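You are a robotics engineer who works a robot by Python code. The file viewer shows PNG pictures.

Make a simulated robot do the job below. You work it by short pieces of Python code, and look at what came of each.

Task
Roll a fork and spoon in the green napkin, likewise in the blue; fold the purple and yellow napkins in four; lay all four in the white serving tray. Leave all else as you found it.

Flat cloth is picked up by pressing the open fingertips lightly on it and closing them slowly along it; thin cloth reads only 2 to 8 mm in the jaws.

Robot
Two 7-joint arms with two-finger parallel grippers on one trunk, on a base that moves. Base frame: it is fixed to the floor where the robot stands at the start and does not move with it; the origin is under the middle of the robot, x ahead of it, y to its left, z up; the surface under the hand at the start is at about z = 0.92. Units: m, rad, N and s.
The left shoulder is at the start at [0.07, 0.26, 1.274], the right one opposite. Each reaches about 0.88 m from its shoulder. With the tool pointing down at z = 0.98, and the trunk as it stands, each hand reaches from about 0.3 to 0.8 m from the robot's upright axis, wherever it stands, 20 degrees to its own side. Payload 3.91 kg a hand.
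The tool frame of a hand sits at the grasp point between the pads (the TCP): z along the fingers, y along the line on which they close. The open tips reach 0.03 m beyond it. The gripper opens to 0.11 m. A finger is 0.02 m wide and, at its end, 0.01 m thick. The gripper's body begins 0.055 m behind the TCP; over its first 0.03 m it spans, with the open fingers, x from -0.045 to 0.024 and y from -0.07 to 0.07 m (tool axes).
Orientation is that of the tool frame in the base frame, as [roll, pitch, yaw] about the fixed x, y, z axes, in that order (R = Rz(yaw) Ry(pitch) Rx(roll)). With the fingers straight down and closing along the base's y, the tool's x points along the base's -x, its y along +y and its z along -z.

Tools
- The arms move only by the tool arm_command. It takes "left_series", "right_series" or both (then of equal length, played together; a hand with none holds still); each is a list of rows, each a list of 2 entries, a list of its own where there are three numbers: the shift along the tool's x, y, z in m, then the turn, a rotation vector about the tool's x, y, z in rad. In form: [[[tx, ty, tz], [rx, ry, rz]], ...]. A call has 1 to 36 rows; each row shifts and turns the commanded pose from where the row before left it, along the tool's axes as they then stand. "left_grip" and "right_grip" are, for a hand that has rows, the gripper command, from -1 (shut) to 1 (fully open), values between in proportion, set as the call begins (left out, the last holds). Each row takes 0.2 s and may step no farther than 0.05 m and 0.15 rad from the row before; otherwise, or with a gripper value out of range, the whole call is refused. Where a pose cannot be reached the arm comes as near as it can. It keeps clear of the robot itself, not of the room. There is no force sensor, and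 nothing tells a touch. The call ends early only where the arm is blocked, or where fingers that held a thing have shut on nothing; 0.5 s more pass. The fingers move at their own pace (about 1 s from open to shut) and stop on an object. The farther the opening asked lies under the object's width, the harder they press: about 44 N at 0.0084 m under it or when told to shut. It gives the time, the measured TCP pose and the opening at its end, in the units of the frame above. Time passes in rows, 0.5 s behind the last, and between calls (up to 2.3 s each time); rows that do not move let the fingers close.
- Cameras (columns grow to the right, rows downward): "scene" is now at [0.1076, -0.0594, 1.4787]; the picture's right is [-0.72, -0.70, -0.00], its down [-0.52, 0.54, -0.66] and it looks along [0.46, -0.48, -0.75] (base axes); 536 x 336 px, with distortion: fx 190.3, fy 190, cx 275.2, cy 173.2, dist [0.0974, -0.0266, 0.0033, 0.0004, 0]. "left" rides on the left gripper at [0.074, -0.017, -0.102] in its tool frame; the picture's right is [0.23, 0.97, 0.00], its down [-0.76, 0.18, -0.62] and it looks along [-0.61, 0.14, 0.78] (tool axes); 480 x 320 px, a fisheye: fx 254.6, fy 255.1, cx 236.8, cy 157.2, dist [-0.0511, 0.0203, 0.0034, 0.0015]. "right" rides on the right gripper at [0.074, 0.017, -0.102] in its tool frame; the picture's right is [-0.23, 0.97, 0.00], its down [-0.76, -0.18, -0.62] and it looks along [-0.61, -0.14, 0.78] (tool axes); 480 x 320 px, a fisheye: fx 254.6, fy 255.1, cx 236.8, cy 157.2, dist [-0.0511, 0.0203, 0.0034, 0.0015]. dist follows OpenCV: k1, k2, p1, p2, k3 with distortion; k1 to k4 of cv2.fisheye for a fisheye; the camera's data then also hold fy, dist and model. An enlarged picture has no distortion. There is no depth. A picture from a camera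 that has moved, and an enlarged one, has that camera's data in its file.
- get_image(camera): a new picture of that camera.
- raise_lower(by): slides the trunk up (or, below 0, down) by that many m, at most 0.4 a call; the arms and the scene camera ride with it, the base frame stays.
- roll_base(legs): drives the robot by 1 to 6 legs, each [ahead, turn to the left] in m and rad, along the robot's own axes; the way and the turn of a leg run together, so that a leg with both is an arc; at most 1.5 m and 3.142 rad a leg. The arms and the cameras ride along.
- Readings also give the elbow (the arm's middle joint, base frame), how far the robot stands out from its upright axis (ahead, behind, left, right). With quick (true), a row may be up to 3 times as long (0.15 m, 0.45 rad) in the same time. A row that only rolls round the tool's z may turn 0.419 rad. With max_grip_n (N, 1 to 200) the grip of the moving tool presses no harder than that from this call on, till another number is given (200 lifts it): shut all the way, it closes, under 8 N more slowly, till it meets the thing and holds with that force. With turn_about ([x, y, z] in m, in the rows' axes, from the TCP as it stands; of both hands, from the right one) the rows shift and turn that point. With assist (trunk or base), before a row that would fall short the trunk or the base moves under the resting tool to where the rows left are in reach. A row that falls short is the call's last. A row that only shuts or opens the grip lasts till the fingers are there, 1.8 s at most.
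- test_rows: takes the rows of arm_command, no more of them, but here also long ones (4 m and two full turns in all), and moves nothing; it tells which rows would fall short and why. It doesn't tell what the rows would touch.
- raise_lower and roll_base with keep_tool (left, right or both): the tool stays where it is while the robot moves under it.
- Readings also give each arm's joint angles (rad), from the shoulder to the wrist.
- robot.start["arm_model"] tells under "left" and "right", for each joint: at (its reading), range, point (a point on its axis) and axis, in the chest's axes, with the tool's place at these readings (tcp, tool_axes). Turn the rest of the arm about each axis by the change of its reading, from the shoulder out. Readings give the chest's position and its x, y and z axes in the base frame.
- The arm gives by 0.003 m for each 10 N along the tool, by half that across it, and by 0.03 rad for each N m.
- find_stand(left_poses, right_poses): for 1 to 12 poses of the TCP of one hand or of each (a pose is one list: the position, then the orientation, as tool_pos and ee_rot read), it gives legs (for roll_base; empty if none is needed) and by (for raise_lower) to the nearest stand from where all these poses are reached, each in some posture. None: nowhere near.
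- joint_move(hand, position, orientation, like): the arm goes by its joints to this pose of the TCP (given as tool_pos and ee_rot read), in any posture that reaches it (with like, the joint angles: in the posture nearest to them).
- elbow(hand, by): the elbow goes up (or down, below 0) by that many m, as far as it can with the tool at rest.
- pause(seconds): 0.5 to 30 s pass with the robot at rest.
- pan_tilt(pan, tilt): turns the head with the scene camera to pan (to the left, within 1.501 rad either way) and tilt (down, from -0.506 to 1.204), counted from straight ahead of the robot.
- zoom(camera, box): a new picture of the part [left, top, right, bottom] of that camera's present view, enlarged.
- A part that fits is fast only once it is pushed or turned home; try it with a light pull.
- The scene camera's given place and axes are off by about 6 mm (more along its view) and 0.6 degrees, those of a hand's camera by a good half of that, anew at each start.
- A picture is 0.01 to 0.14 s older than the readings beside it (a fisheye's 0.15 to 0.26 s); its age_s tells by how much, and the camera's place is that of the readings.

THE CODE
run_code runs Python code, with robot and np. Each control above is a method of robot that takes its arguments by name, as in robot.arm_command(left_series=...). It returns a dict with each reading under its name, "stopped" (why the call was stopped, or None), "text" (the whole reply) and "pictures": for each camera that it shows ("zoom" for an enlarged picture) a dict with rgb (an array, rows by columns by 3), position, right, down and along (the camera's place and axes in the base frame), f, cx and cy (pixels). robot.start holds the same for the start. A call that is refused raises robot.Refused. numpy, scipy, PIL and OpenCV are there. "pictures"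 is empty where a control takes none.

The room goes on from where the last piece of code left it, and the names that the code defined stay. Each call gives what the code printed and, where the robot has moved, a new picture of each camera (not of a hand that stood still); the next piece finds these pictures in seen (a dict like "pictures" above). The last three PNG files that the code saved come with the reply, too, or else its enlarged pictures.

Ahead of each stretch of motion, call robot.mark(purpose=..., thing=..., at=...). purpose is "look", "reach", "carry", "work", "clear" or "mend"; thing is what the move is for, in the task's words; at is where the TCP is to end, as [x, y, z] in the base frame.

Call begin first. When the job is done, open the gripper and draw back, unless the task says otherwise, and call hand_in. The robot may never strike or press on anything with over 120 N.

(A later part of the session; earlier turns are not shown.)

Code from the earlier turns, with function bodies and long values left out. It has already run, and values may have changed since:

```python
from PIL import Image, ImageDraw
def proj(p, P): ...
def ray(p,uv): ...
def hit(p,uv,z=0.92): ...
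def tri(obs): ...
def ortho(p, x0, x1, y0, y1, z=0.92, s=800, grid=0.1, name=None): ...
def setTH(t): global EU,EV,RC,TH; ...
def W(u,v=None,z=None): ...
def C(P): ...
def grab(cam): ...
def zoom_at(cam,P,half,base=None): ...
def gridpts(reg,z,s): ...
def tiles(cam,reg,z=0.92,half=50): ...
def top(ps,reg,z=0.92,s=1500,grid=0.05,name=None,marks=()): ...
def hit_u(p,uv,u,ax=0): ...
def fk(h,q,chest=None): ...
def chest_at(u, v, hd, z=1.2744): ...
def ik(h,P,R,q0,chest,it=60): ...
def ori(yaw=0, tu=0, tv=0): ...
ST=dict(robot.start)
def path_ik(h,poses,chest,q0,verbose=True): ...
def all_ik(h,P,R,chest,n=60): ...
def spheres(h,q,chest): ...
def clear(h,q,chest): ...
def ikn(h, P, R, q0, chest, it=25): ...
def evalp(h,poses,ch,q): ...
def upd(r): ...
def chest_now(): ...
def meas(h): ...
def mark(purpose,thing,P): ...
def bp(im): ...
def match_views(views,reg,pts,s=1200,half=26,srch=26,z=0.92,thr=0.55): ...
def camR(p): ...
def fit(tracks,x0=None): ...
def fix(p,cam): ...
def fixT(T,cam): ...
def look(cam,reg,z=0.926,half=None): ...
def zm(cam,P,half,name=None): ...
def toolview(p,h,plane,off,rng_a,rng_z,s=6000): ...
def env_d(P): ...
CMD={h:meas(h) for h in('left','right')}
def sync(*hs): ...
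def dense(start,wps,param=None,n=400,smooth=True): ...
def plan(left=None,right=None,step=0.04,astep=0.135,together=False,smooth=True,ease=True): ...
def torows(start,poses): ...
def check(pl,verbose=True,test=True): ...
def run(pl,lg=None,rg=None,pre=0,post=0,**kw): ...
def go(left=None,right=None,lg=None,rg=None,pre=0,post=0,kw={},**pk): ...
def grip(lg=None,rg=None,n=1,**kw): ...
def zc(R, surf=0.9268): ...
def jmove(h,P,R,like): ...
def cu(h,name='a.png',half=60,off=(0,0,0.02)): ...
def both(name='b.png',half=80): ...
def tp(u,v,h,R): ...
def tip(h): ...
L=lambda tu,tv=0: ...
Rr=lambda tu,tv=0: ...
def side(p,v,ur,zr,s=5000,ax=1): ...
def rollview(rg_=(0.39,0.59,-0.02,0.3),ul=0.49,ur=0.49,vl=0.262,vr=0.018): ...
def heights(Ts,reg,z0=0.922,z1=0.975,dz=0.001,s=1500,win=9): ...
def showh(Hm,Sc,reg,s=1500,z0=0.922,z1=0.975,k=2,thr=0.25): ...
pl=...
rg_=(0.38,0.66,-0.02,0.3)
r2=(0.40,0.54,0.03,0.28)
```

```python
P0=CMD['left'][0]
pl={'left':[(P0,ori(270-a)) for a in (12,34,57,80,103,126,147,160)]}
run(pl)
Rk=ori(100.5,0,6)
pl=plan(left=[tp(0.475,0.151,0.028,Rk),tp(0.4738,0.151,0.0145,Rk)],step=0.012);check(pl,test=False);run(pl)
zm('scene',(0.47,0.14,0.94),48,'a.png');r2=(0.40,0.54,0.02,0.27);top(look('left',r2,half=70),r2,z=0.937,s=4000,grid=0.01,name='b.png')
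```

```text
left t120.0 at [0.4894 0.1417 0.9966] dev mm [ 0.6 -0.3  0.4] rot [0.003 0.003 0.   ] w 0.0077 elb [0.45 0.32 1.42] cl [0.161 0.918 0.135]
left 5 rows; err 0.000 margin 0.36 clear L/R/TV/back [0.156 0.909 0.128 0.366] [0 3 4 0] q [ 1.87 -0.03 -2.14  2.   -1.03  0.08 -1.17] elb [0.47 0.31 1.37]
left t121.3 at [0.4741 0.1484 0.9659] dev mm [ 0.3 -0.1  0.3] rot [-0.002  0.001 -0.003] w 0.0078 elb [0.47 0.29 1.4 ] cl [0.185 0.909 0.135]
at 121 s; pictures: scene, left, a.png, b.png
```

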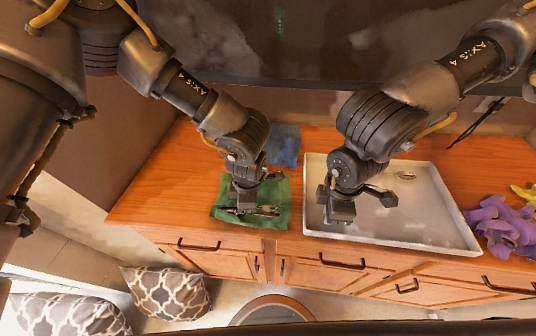

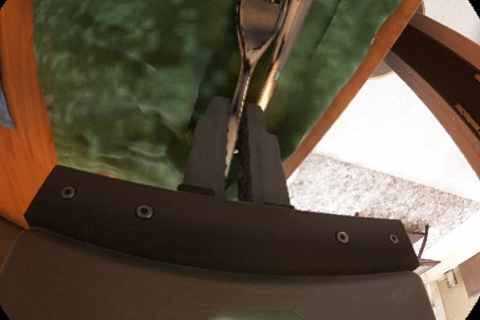

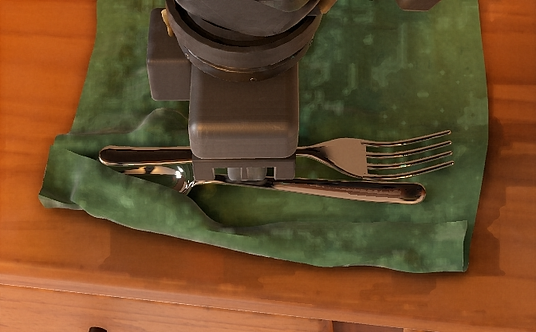

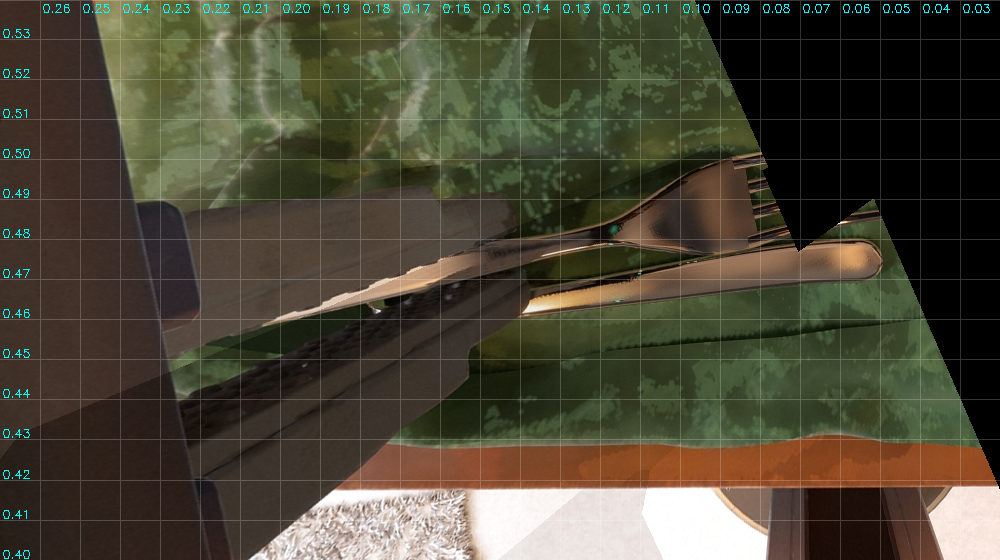

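```python
go(left=[tp(0.4738,0.151,0.0135,Rk)],lg=0.0135,ease=False,post=1)
Li=lambda tu,tv=0:ori(90,tu,tv)   # left hand, camera inward
pl=plan(left=[tp(0.4738,0.151,0.04,Rk),tp(0.45,0.235,0.052,Li(0)),tp(0.434,0.249,0.04,Li(0))],right=[tp(0.44,-0.06,0.075,Rr(0)),tp(0.44,0.02,0.05,Rr(0)),tp(0.441,0.037,0.035,Rr(0))],step=0.025,together=True);check(pl)
mark('mend','green napkin',pl['left'][-1][0]);run(pl)
r2=(0.40,0.54,0.0,0.28)
Image.fromarray(np.vstack([top(look('scene',r2,half=30),r2,z=0.933,s=4000,grid=0.01),top(look('left',r2,half=70),r2,z=0.937,s=4000,grid=0.01)])).save('b.png');both('a.png',90)
```

```text
left t122.1 at [0.4744 0.1479 0.9659] dev mm [ 0.6 -0.6  1.3] rot [-0.     0.002 -0.003] w 0.0138 elb [0.47 0.29 1.39] cl [0.186 0.908 0.134]
left 8 rows; err 0.000 margin 0.22 clear L/R/TV/back [0.029 0.909 0.134 0.375] [7 0 0 0] q [ 1.92  0.35 -2.15  2.3  -1.02 -0.04 -1.46] elb [0.43 0.45 1.38]
right 8 rows; err 0.000 margin 0.05 clear L/R/TV/back [0.462 0.538 0.058 0.3  ] [7 0 2 2] q [ 1.88 -0.01 -2.04  2.17 -1.01  0.01  2.26] elb [ 0.54 -0.14  1.38]
test: every row is in reach
left t124.2 at [0.434  0.2482 0.9919] dev mm [-0.  -0.8  0.7] rot [ 0.003 -0.004  0.001] w 0.0138 elb [0.43 0.44 1.4 ] cl [0.039 1.014 0.166]
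right t124.2 at [0.441  0.0375 0.9868] dev mm [0.  0.5 0.6] rot [ 0.    -0.004  0.003] w 0.018 elb [ 0.55 -0.14  1.36] cl [0.461 0.621 0.054]
at 124 s; pictures: scene, right, left, b.png, a.png
```

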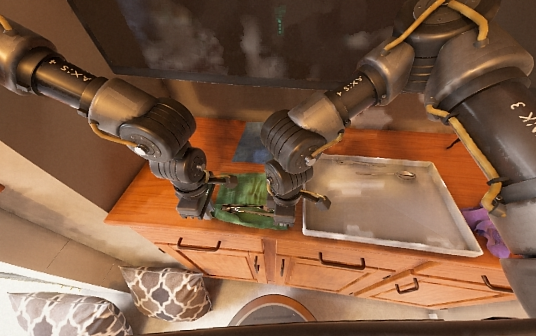

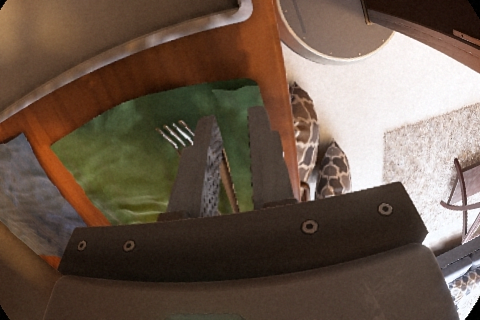

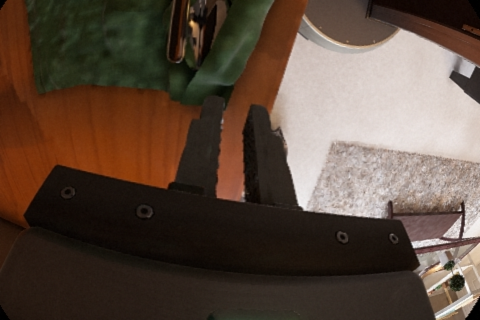

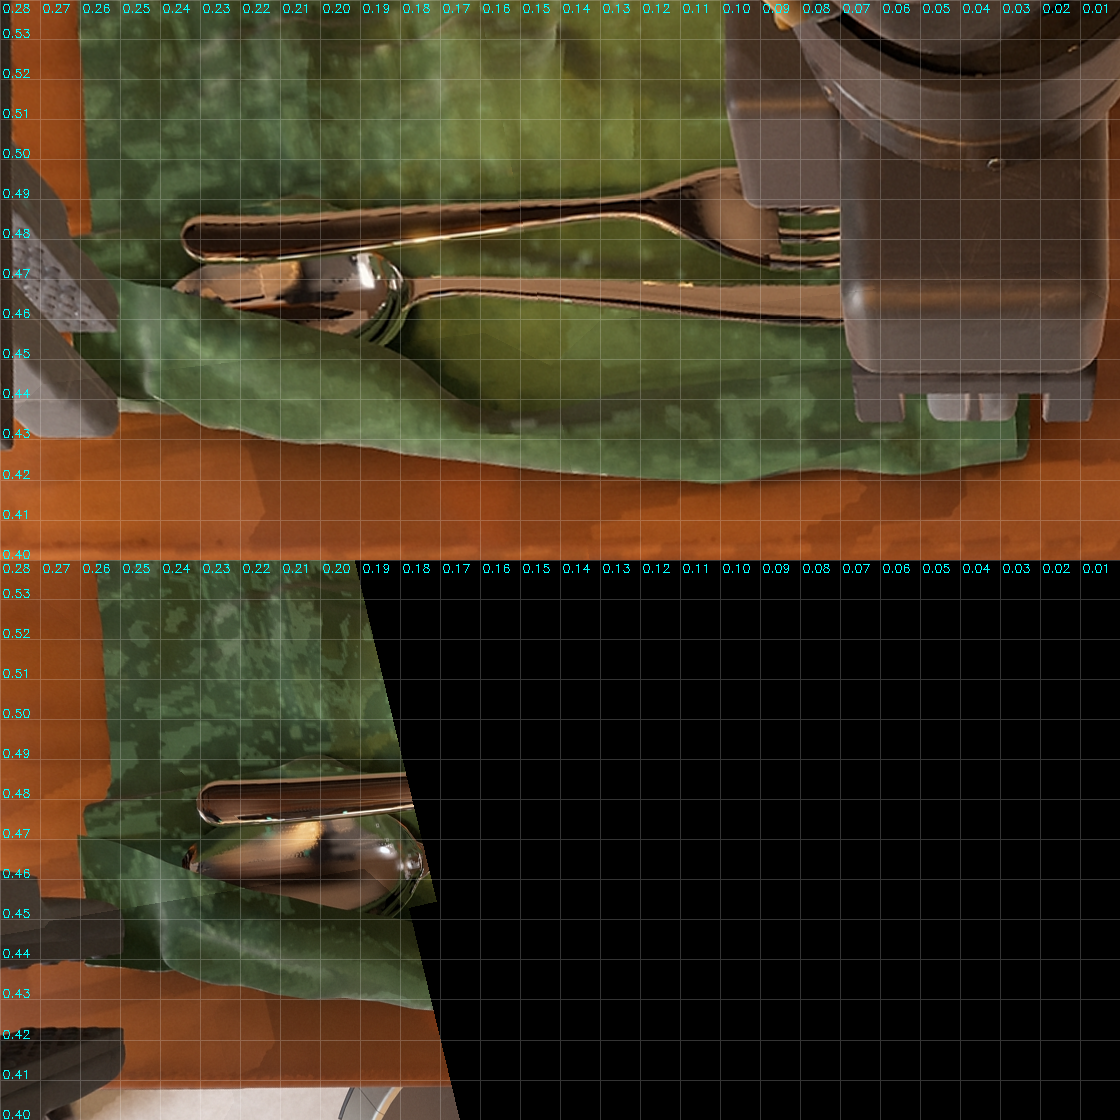

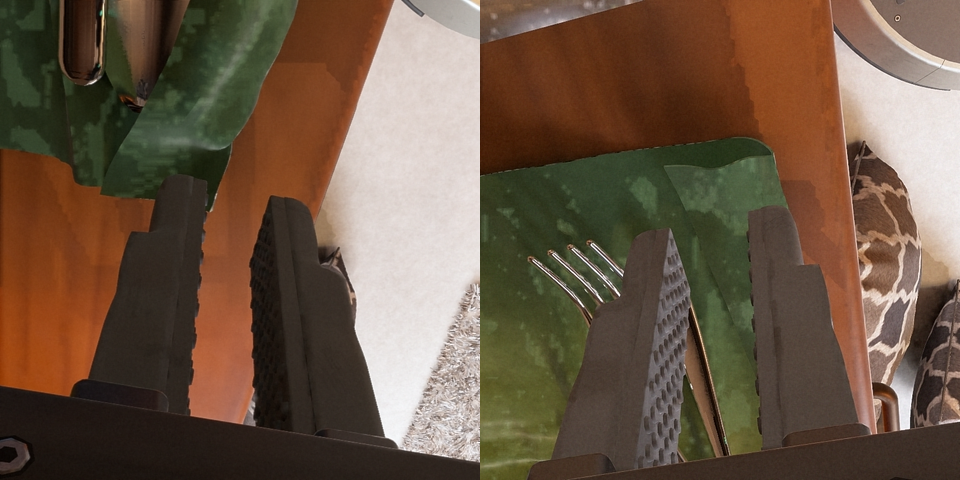

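```python
pl=plan(left=[tp(0.454,0.251,0.028,Li(0)),tp(0.454,0.251,0.0045,Li(0))],right=[tp(0.440,0.036,0.02,Rr(0)),tp(0.440,0.036,0.0012,Rr(0))],step=0.014,together=True)
mark('work','green napkin',pl['left'][-1][0]);run(pl,lg=0.02,rg=0.019)
both('a.png',70)
grip(lg=0,rg=0,max_grip_n=7)
both('b.png',70)
```

```text
left t125.7 at [0.4545 0.251  0.9564] dev mm [ 0.5 -0.   0.7] rot [0.003 0.    0.   ] w 0.0197 elb [0.44 0.45 1.35] cl [0.032 1.016 0.156]
right t125.7 at [0.4403 0.0374 0.9533] dev mm [0.3 1.4 0.9] rot [ 0.    -0.004  0.003] w 0.018 elb [ 0.55 -0.14  1.33] cl [0.461 0.623 0.049]
left t127.1 at [0.4546 0.2515 0.9557] dev mm [0.6 0.5 0. ] rot [0.002 0.    0.   ] w 0.0072 elb [0.44 0.45 1.35] cl [0.031 1.017 0.156]
right t127.1 at [0.4401 0.0369 0.9528] dev mm [0.1 0.9 0.4] rot [ 0.    -0.002  0.003] w 0.0 elb [ 0.55 -0.14  1.33] cl [0.461 0.623 0.049]
at 127 s; pictures: scene, right, left, a.png, b.png
```

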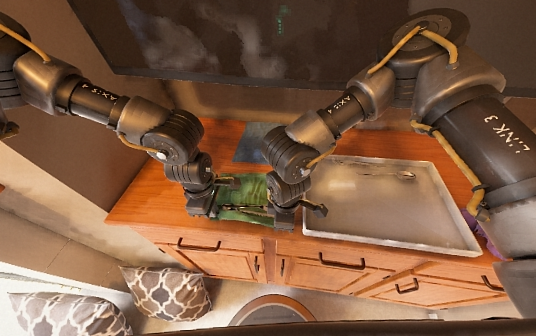

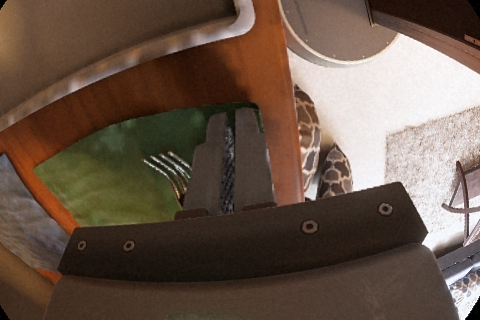

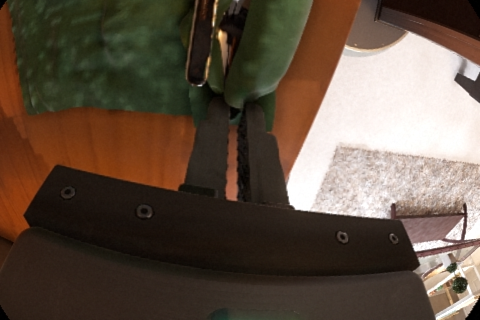

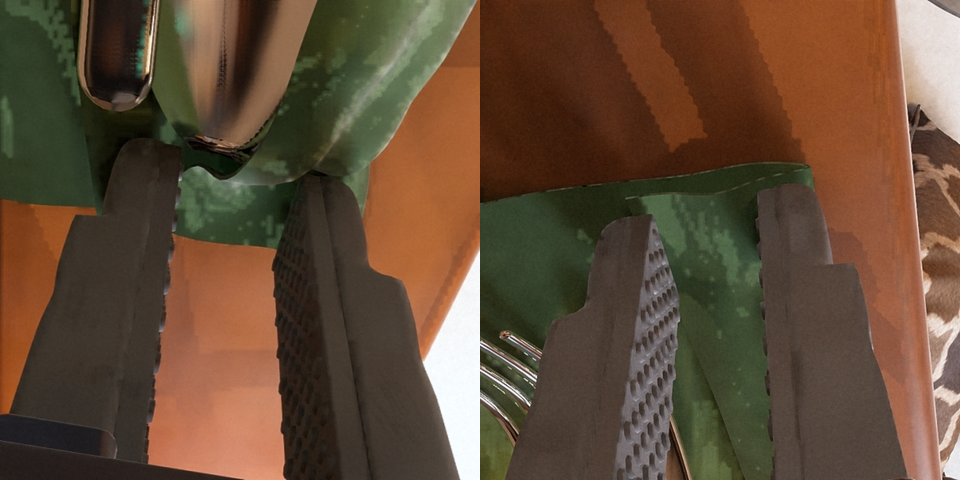

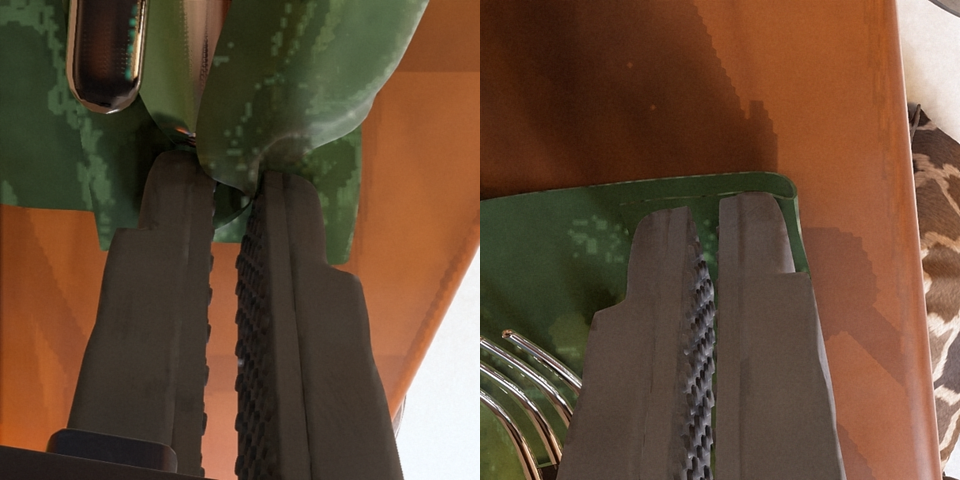

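```python
mark('mend','green napkin',tp(0.439,0.037,-0.0004,Rr(0))[0])
go(right=[tp(0.440,0.037,0.008,Rr(0))],ease=False)
go(right=[tp(0.4395,0.037,0.008,Rr(0)),tp(0.4395,0.037,-0.0006,Rr(0))],rg=0.021,pre=3,step=0.005,ease=False,smooth=False)
both('a.png',70)
grip(lg=0,rg=0,max_grip_n=7,n=2)
both('b.png',70)
```

```text
right t127.8 at [0.4403 0.038  0.9598] dev mm [0.3 1.  0.6] rot [ 0.    -0.004  0.003] w 0.0 elb [ 0.55 -0.14  1.34] cl [0.461 0.623 0.05 ]
right t129.6 at [0.4397 0.0381 0.9515] dev mm [0.2 1.1 0.9] rot [ 0.    -0.002  0.003] w 0.021 elb [ 0.55 -0.13  1.33] cl [0.46  0.623 0.049]
left t131.3 at [0.4544 0.2513 0.9559] dev mm [0.4 0.3 0.2] rot [0.002 0.    0.   ] w 0.0072 elb [0.44 0.45 1.35] cl [0.031 1.017 0.157]
right t131.3 at [0.4394 0.0386 0.9519] dev mm [-0.1  1.6  1.3] rot [-0.     0.     0.005] w 0.0018 elb [ 0.55 -0.13  1.33] cl [0.459 0.623 0.049]
at 131 s; pictures: scene, a.png, b.png
```

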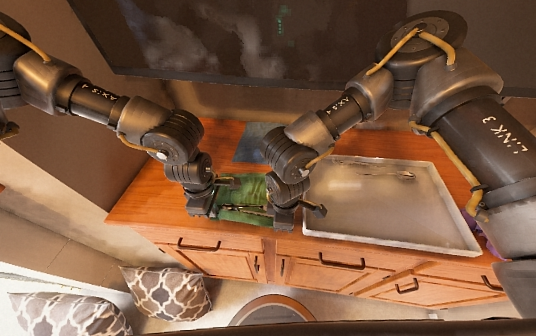

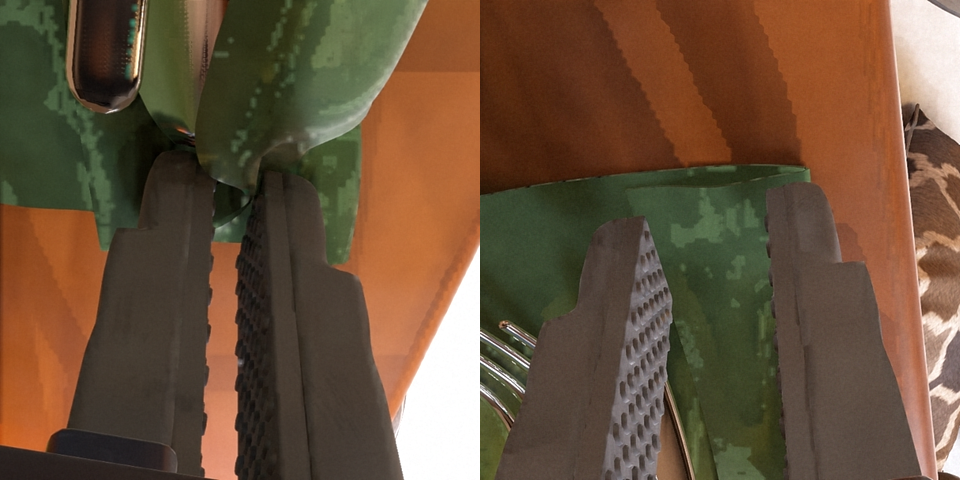

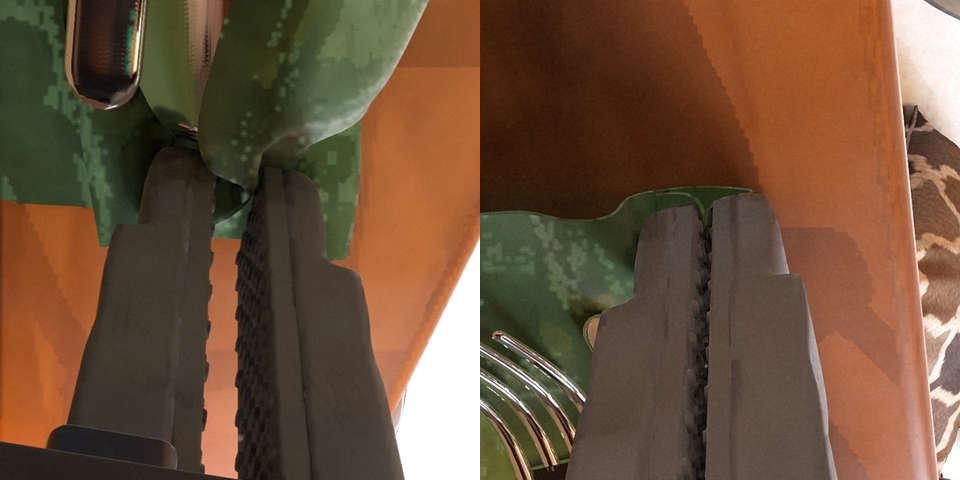

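```python
pl=plan(left=[tp(0.456,0.251,0.016,Li(0)),tp(0.465,0.251,0.023,Li(-3)),tp(0.476,0.251,0.022,Li(-6))],right=[tp(0.441,0.036,0.018,Rr(-2)),tp(0.462,0.035,0.033,Rr(-8)),tp(0.490,0.034,0.030,Rr(-14))],step=0.009,together=True);check(pl,test=False)
mark('work','green napkin',pl['right'][-1][0]);run(pl)
both('a.png',100);zm('scene',(0.47,0.14,0.94),50,'b.png')
```

```text
left 10 rows; err 0.000 margin 0.33 clear L/R/TV/back [0.025 1.017 0.129 0.36 ] [3 0 9 9] q [ 1.83  0.34 -2.12  2.03 -1.06  0.13 -1.67] elb [0.44 0.45 1.35]
right 10 rows; err 0.000 margin 0.38 clear L/R/TV/back [0.462 0.605 0.044 0.286] [0 9 9 9] q [ 1.81  0.11 -2.05  1.86 -1.    0.33  1.88] elb [ 0.56 -0.18  1.35]
left t133.8 at [0.4788 0.2514 0.9733] dev mm [0.3 0.4 0.2] rot [-0.004 -0.    -0.002] w 0.0072 elb [0.44 0.44 1.36] cl [0.034 1.018 0.129]
right t133.8 at [0.4958 0.035  0.9815] dev mm [0. 1. 1.] rot [ 0.002 -0.002  0.005] w 0.0018 elb [ 0.56 -0.18  1.34] cl [0.464 0.604 0.043]
at 134 s; pictures: scene, right, left, a.png, b.png
```

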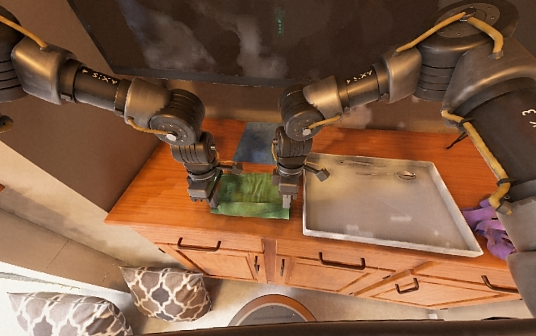

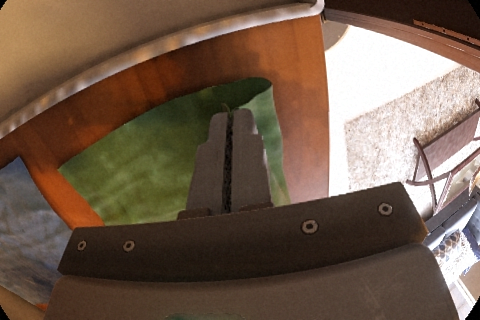

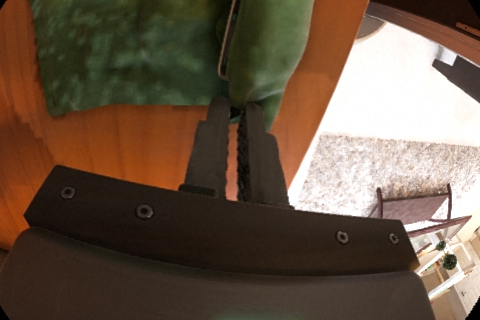

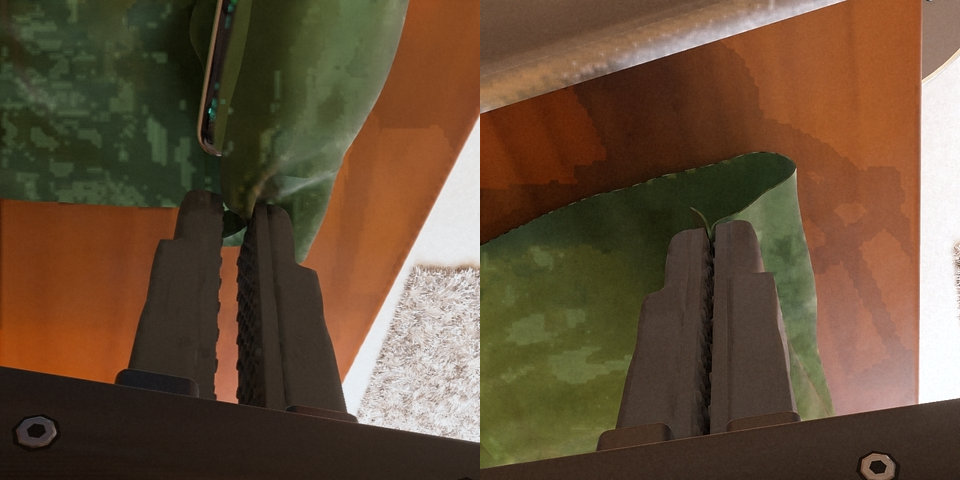

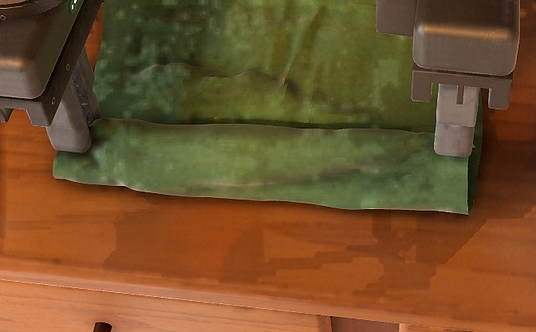

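```python
r2=(0.42,0.66,0.0,0.29)
Image.fromarray(np.hstack([top(look('scene',r2,half=30),r2,z=0.933,s=2600,grid=0.02),top(look('left',r2,half=70),r2,z=0.937,s=2600,grid=0.02)])).save('b.png')
top(look('right',r2,half=70),r2,z=0.933,s=2600,grid=0.02,name='a.png')
```

```text
at 134 s; pictures: b.png, a.png
```

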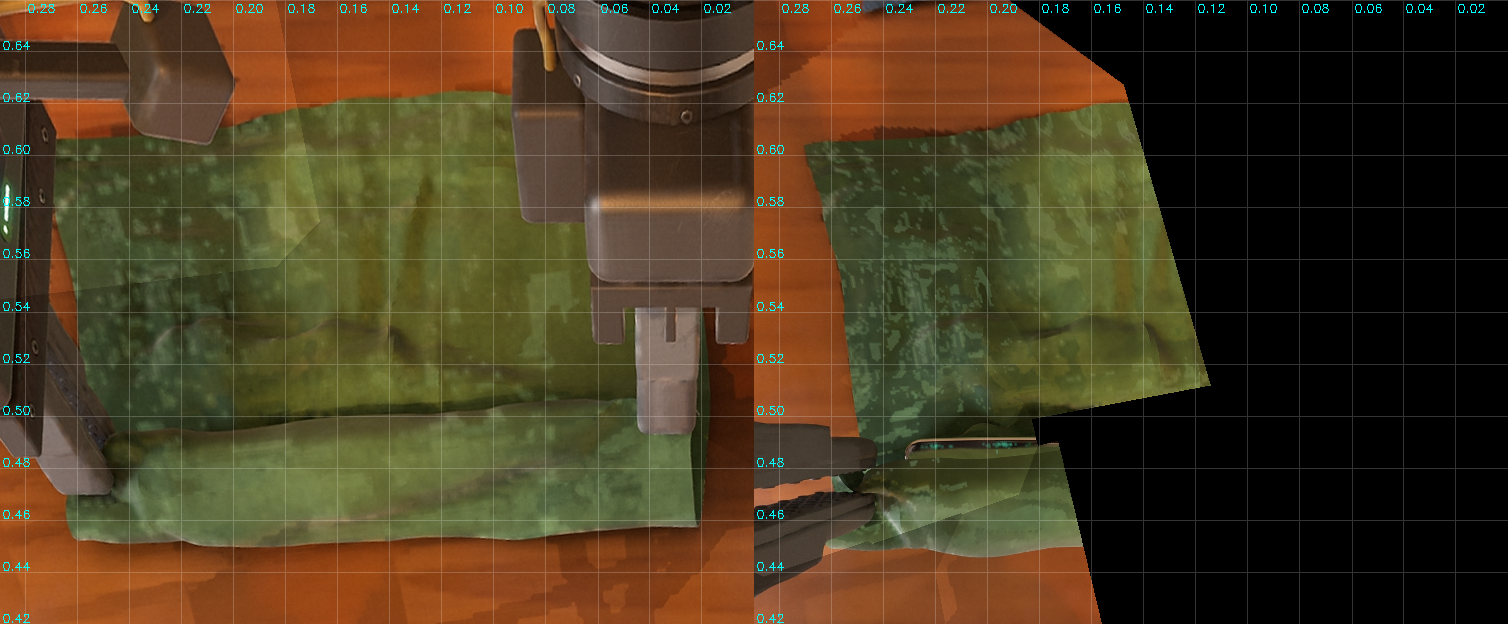

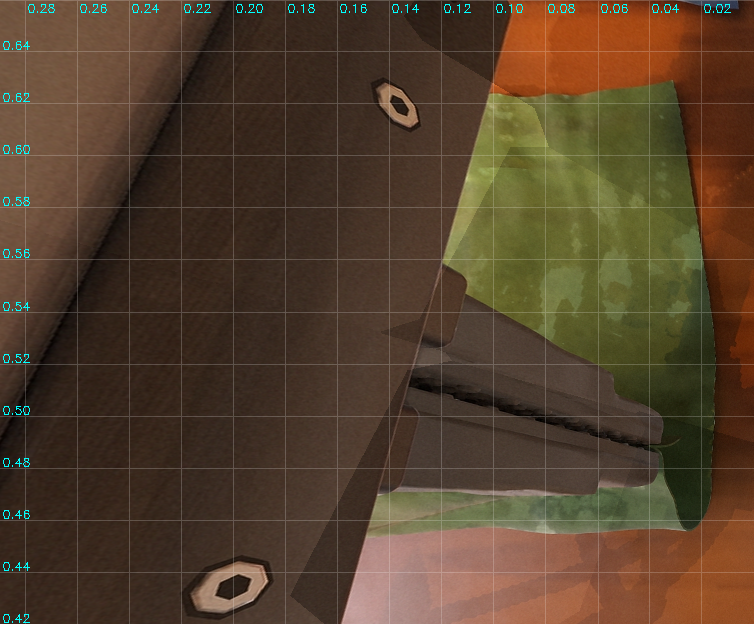

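```python
go(left=[tp(0.481,0.251,0.017,Li(-6))],right=[tp(0.501,0.033,0.026,Rr(-14))],step=0.008,ease=False)
F=lambda tu=0,tv=0,yaw=180:ori(yaw,tu,tv)
pl=plan(left=[tp(0.484,0.253,0.026,Li(-5)),tp(0.50,0.253,0.05,ori(100)),tp(0.585,0.247,0.04,F(2,0,170)),tp(0.599,0.246,0.018,F(0)),tp(0.599,0.246,-0.0018,F(0))],
        right=[tp(0.504,0.031,0.034,Rr(-12)),tp(0.52,0.033,0.052,ori(100,-5)),tp(0.60,0.05,0.04,F(2,0,170)),tp(0.617,0.053,0.018,F(0)),tp(0.617,0.053,-0.0022,F(0))],step=0.02,astep=0.145,together=True);check(pl)
mark('reach','green napkin',pl['left'][-1][0])
a={h:p[:3] for h,p in pl.items()};b={h:p[3:] for h,p in pl.items()}
run(a,lg=0.014,rg=0.013,pre=1,max_grip_n=20);run(b,lg=0.024,rg=0.024)
both('a.png',90);top(look('scene',r2,half=30),r2,z=0.93,s=2600,grid=0.02,name='b.png')
```

```text
left t134.8 at [0.4837 0.2515 0.9684] dev mm [0.1 0.5 0.3] rot [-0.002 -0.002  0.   ] w 0.0072 elb [0.44 0.44 1.36] cl [0.035 1.018 0.125]
right t134.8 at [0.5066 0.0342 0.9774] dev mm [-0.2  1.2  0.9] rot [ 0.002 -0.002  0.005] w 0.0018 elb [ 0.56 -0.18  1.34] cl [0.465 0.603 0.042]
left 15 rows; err 0.000 margin 0.38 clear L/R/TV/back [0.027 1.019 0.038 0.219] [ 2  0 14 14] q [ 1.74  0.23 -2.12  1.56 -1.06  0.17 -0.4 ] elb [0.46 0.41 1.32]
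right 15 rows; err 0.000 margin 0.39 clear L/R/TV/back [0.428 0.602 0.026 0.201] [12  0 14 13] q [ 1.76  0.02 -2.16  1.49 -1.    0.23  0.07] elb [ 0.55 -0.15  1.33]
test: every row is in reach
left t136.5 at [0.5031 0.253  1.0012] dev mm [ 0.8 -0.   0. ] rot [-0.002  0.004 -0.   ] w 0.0141 elb [0.43 0.45 1.38] cl [0.028 1.025 0.121]
right t136.5 at [0.524  0.0347 1.0047] dev mm [-0.2  1.3  1.6] rot [ 0.002 -0.006  0.001] w 0.0128 elb [ 0.55 -0.18  1.37] cl [0.464 0.605 0.05 ]
left t139.3 at [0.5996 0.246  0.9514] dev mm [ 0.6 -0.   2. ] rot [ 0.002 -0.    -0.   ] w 0.0241 elb [0.46 0.41 1.32] cl [0.066 1.04  0.037]
right t139.3 at [0.6172 0.0535 0.951 ] dev mm [0.2 0.5 2. ] rot [ 0.004 -0.002 -0.001] w 0.0238 elb [ 0.55 -0.14  1.34] cl [0.427 0.621 0.028]
at 139 s; pictures: scene, right, left, a.png, b.png
```

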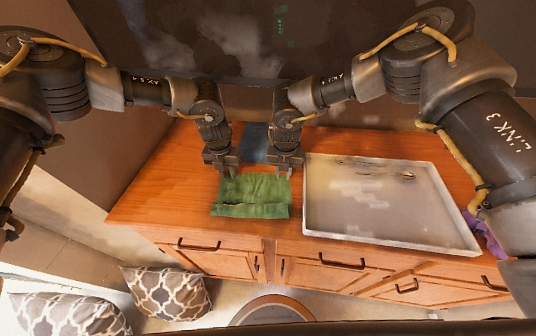

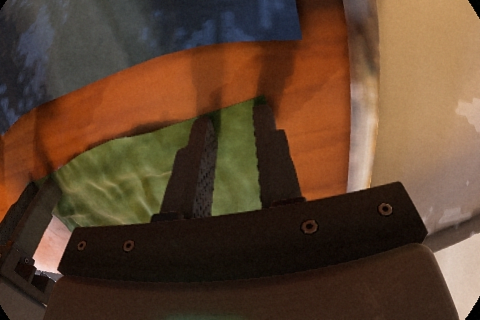

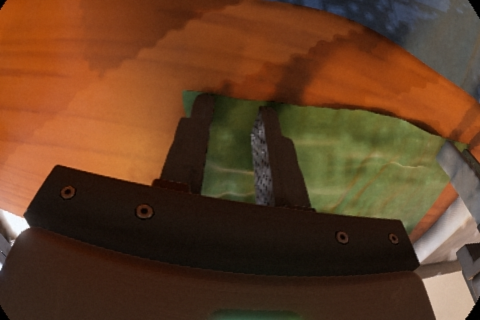

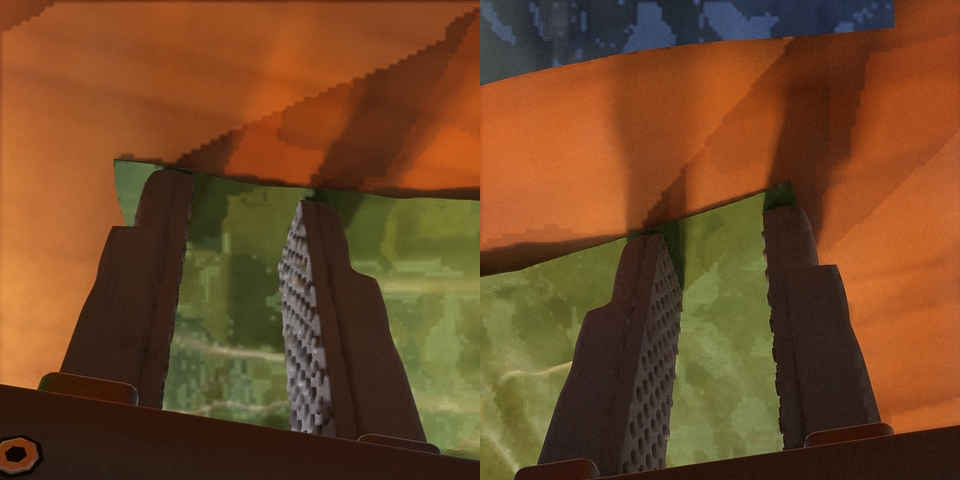

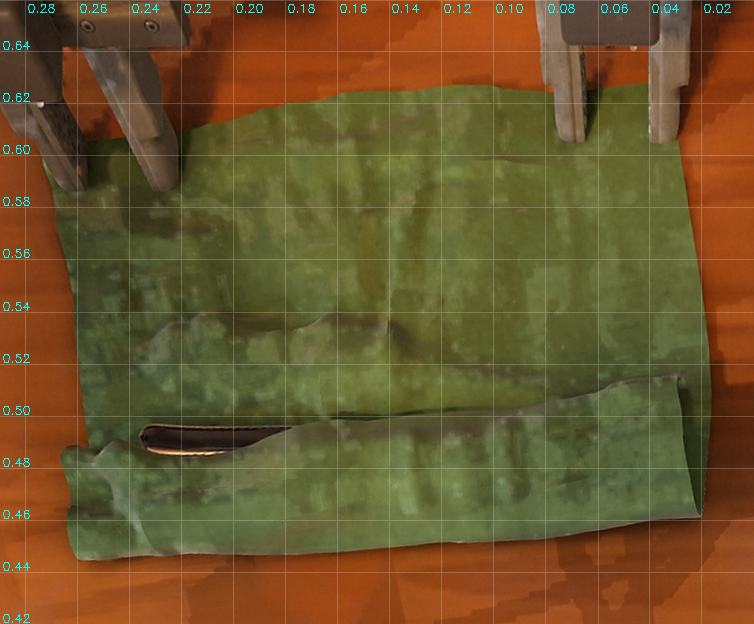

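```python
def pinch_in(dl,dr,n=7):
    pl={}
    for h,d in(('left',dl),('right',dr)):
        if d is None: continue
        P,R=CMD[h];pl[h]=[(P+np.array(d)*(i+1)/n,R) for i in range(n)]
    return run(pl,lg=0 if dl is not None else None,rg=0 if dr is not None else None,post=2,max_grip_n=7)
mark('work','green napkin',CMD['left'][0]+[0,-0.011,0])
pinch_in((0,-0.011,0),(0,0.011,0))
both('a.png',80)
```

```text
left t141.5 at [0.5996 0.2352 0.9515] dev mm [0.6 0.2 2.1] rot [ 0.006 -0.002 -0.001] w 0.0021 elb [0.47 0.4  1.32] cl [0.074 1.028 0.037]
right t141.5 at [0.6164 0.0655 0.9507] dev mm [-0.6  1.5  1.7] rot [ 0.002 -0.005 -0.003] w 0.0 elb [ 0.55 -0.13  1.34] cl [0.416 0.624 0.031]
at 142 s; pictures: scene, right, left, a.png
```

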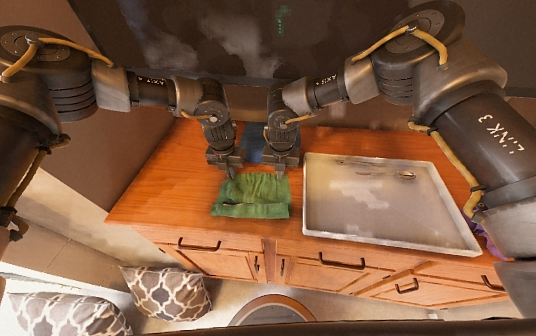

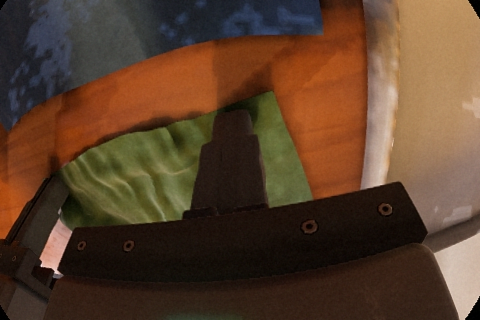

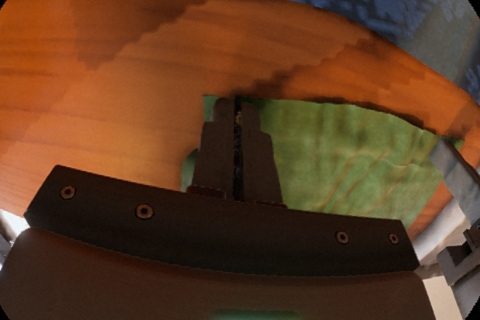

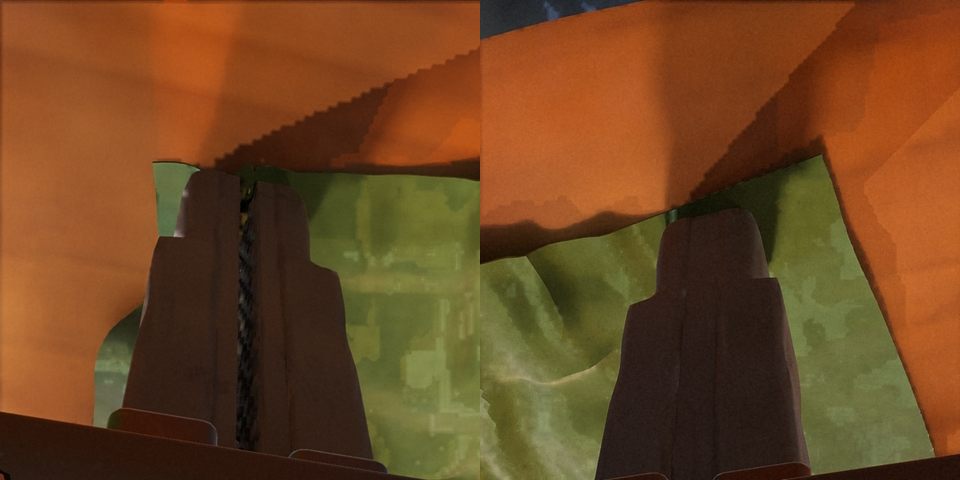

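```python
mark('mend','green napkin',tp(0.617,0.057,-0.0035,F(0))[0])
go(right=[tp(0.617,0.060,0.008,F(0))],ease=False)
go(right=[tp(0.617,0.056,0.008,F(0)),tp(0.617,0.056,-0.0036,F(0))],rg=0.031,pre=1,step=0.006,ease=False,smooth=False,kw=dict(max_grip_n=20))
cu('right','b.png',80)
pinch_in(None,(0,0.012,0),n=8)
both('a.png',80)
```

```text
right t142.2 at [0.6162 0.0608 0.9612] dev mm [-0.8  0.8  2. ] rot [ 0.004 -0.003 -0.001] w 0.0 elb [ 0.55 -0.14  1.35] cl [0.42  0.622 0.031]
right t143.8 at [0.617  0.0571 0.9507] dev mm [-0.   1.1  3.1] rot [ 0.002 -0.005 -0.003] w 0.031 elb [ 0.55 -0.14  1.34] cl [0.424 0.622 0.029]
right t145.9 at [0.6167 0.069  0.9507] dev mm [-0.3  1.   3.1] rot [-0.    -0.009 -0.   ] w 0.0018 elb [ 0.55 -0.13  1.34] cl [0.412 0.625 0.031]
at 146 s; pictures: scene, right, b.png, a.png
```

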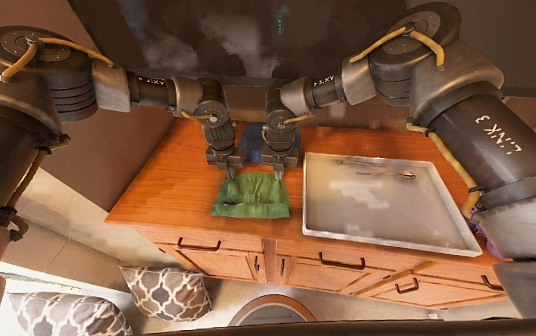

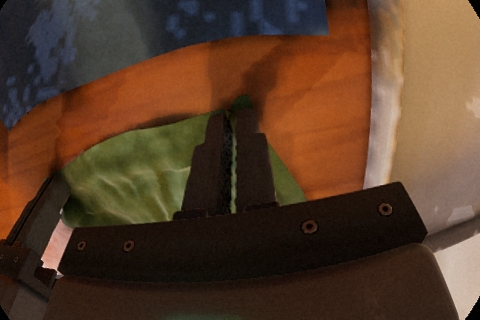

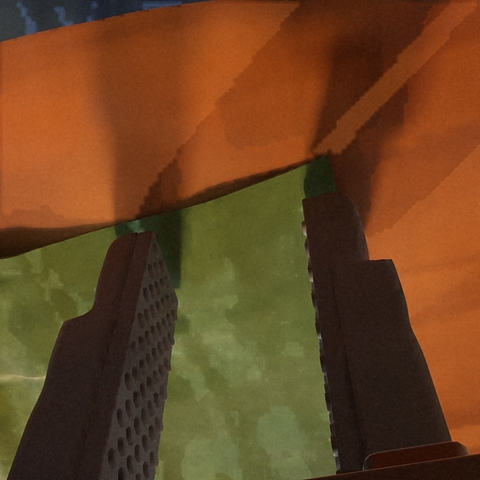

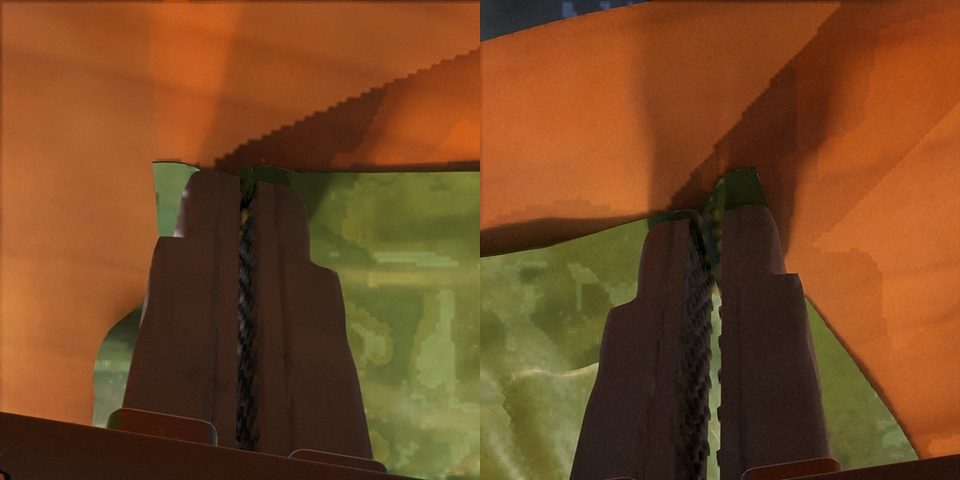

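```python
pl=plan(left=[tp(0.594,0.235,0.022,F(6)),tp(0.56,0.236,0.062,F(16)),tp(0.505,0.236,0.078,F(22)),tp(0.452,0.236,0.056,F(22)),tp(0.420,0.236,0.024,F(20))],
        right=[tp(0.611,0.068,0.022,F(6)),tp(0.574,0.066,0.062,F(16)),tp(0.518,0.065,0.078,F(22)),tp(0.464,0.065,0.056,F(22)),tp(0.432,0.065,0.024,F(20))],step=0.016,astep=0.08,together=True);check(pl)
mark('work','green napkin',pl['left'][-1][0]);run(pl)
both('a.png',150);zm('scene',(0.46,0.14,0.94),55,'b.png')
```

```text
left 17 rows; err 0.024 margin 0.01 clear L/R/TV/back [0.037 1.022 0.044 0.223] [ 6 16  0  0] q [ 1.88  0.09 -2.29  2.5  -1.1  -0.64  0.59] elb [0.46 0.36 1.37]
right 17 rows; err 0.000 margin 0.05 clear L/R/TV/back [0.413 0.622 0.035 0.206] [0 2 0 0] q [ 1.91 -0.35 -2.08  2.24 -1.19 -0.27  1.11] elb [ 0.49 -0.02  1.38]
test: left hand would fall short: row 15, 16 (row 15: joint 3, 4 at its end (1 is at the shoulder); short by 0.007 m and 0.0 rad; the last pose is in reach with the trunk moved by 0.05 m; with assist the robot looks for a place from which the rows are in reach)
left t150.3 at [0.4323 0.2343 0.9961] dev mm [20.5 -1.7 22.3] rot [-0.    -0.018 -0.001] w 0.0021 elb [0.44 0.31 1.45] cl [0.168 1.029 0.16 ]
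right t150.3 at [0.4387 0.0658 0.9932] dev mm [14.9  0.8 19.4] rot [ 0.006 -0.017  0.002] w 0.0021 elb [ 0.49 -0.03  1.4 ] cl [0.416 0.628 0.11 ]
at 151 s; pictures: scene, right, left, a.png, b.png
```

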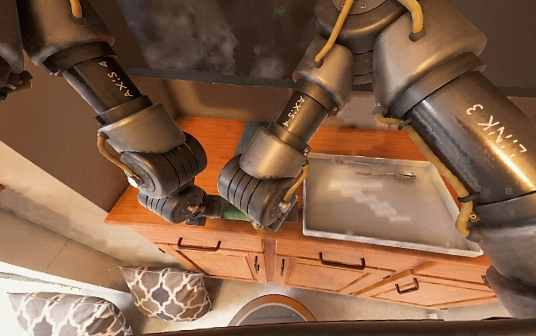

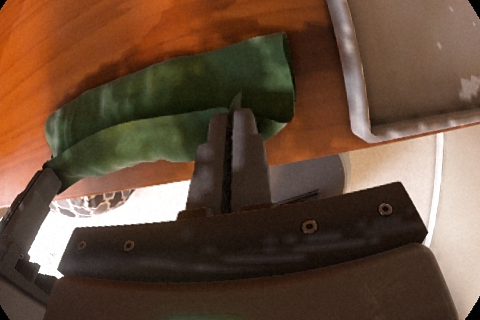

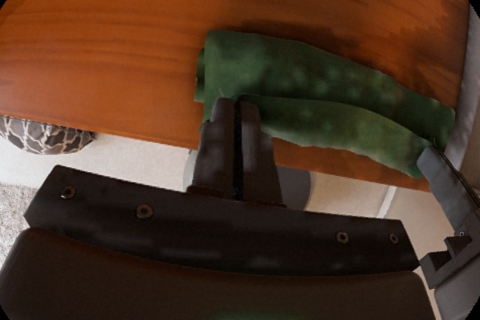

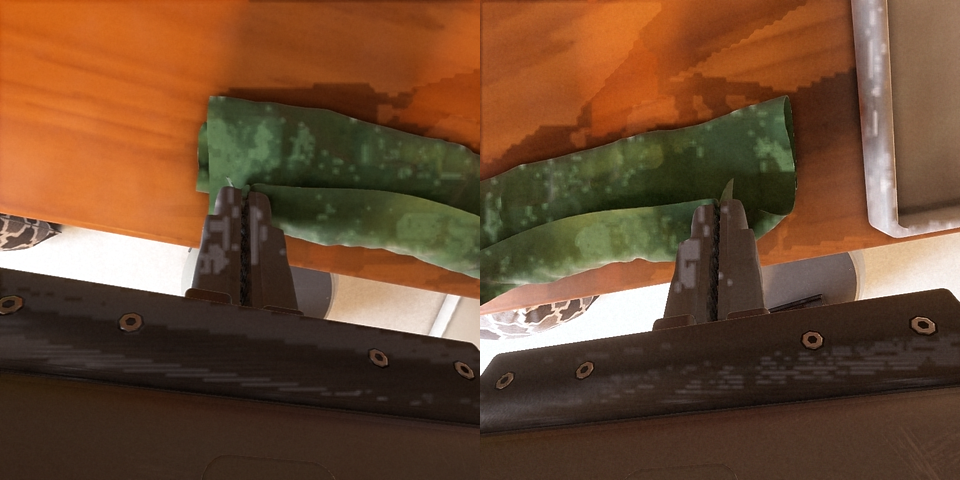

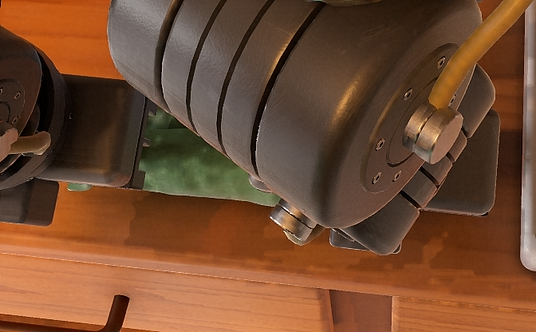

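```python
sync()
def check(pl,verbose=True,test=True):
    ch=chest_now();bad=False
    for h,poses in pl.items():
        q=np.array(ST[h+'_joint angles']);E=[];Cl=[];M=[]
        for P,R in poses:
            q,e,m,pts=ikn(h,P,R,q,ch,it=7);E.append(e);M.append(m);Cl.append(clear(h,q,ch))
        Cl=np.array(Cl)
        if verbose: print(h,len(poses),'rows; err %.3f margin %.2f'%(max(E),min(M)),'clear L/R/TV/back',np.round(Cl.min(0),3),Cl.argmin(0),'q',np.round(q,2),'elb',np.round(pts[3],2))
        if Cl.min()<-0.004: bad=True
    r=robot.test_rows(**{h+'_series':torows(CMD[h],p[:36]) for h,p in pl.items()})
    if 'every row is in reach' not in r['text']: print('test:',r['text'][:700]);bad=True
    if bad and test: raise RuntimeError('plan not clear')
pl=plan(left=[tp(0.410,0.236,0.034,F(12))],right=[tp(0.422,0.065,0.034,F(12))],step=0.009,astep=0.06,together=True);check(pl)
mark('work','green napkin',pl['left'][-1][0]);run(pl)
both('a.png',150)
```

```text
left 5 rows; err 0.007 margin 0.01 clear L/R/TV/back [0.087 1.028 0.148 0.39 ] [4 0 4 4] q [ 1.94  0.18 -2.25  2.5  -1.   -0.42  0.43] elb [0.45 0.39 1.39]
right 5 rows; err 0.000 margin 0.10 clear L/R/TV/back [0.416 0.628 0.093 0.335] [0 4 4 4] q [ 1.92 -0.24 -2.03  2.23 -1.11 -0.15  0.98] elb [ 0.51 -0.05  1.39]
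left t153.0 at [0.4048 0.237  0.984 ] dev mm [-0.2  1.  -0.7] rot [ 0.004  0.001 -0.003] w 0.0021 elb [0.44 0.34 1.44] cl [0.134 1.032 0.155]
right t153.0 at [0.4172 0.0656 0.9845] dev mm [ 0.2  0.6 -0.2] rot [-0.004 -0.002  0.001] w 0.0021 elb [ 0.5  -0.05  1.39] cl [0.416 0.628 0.095]
at 153 s; pictures: scene, right, left, a.png
```

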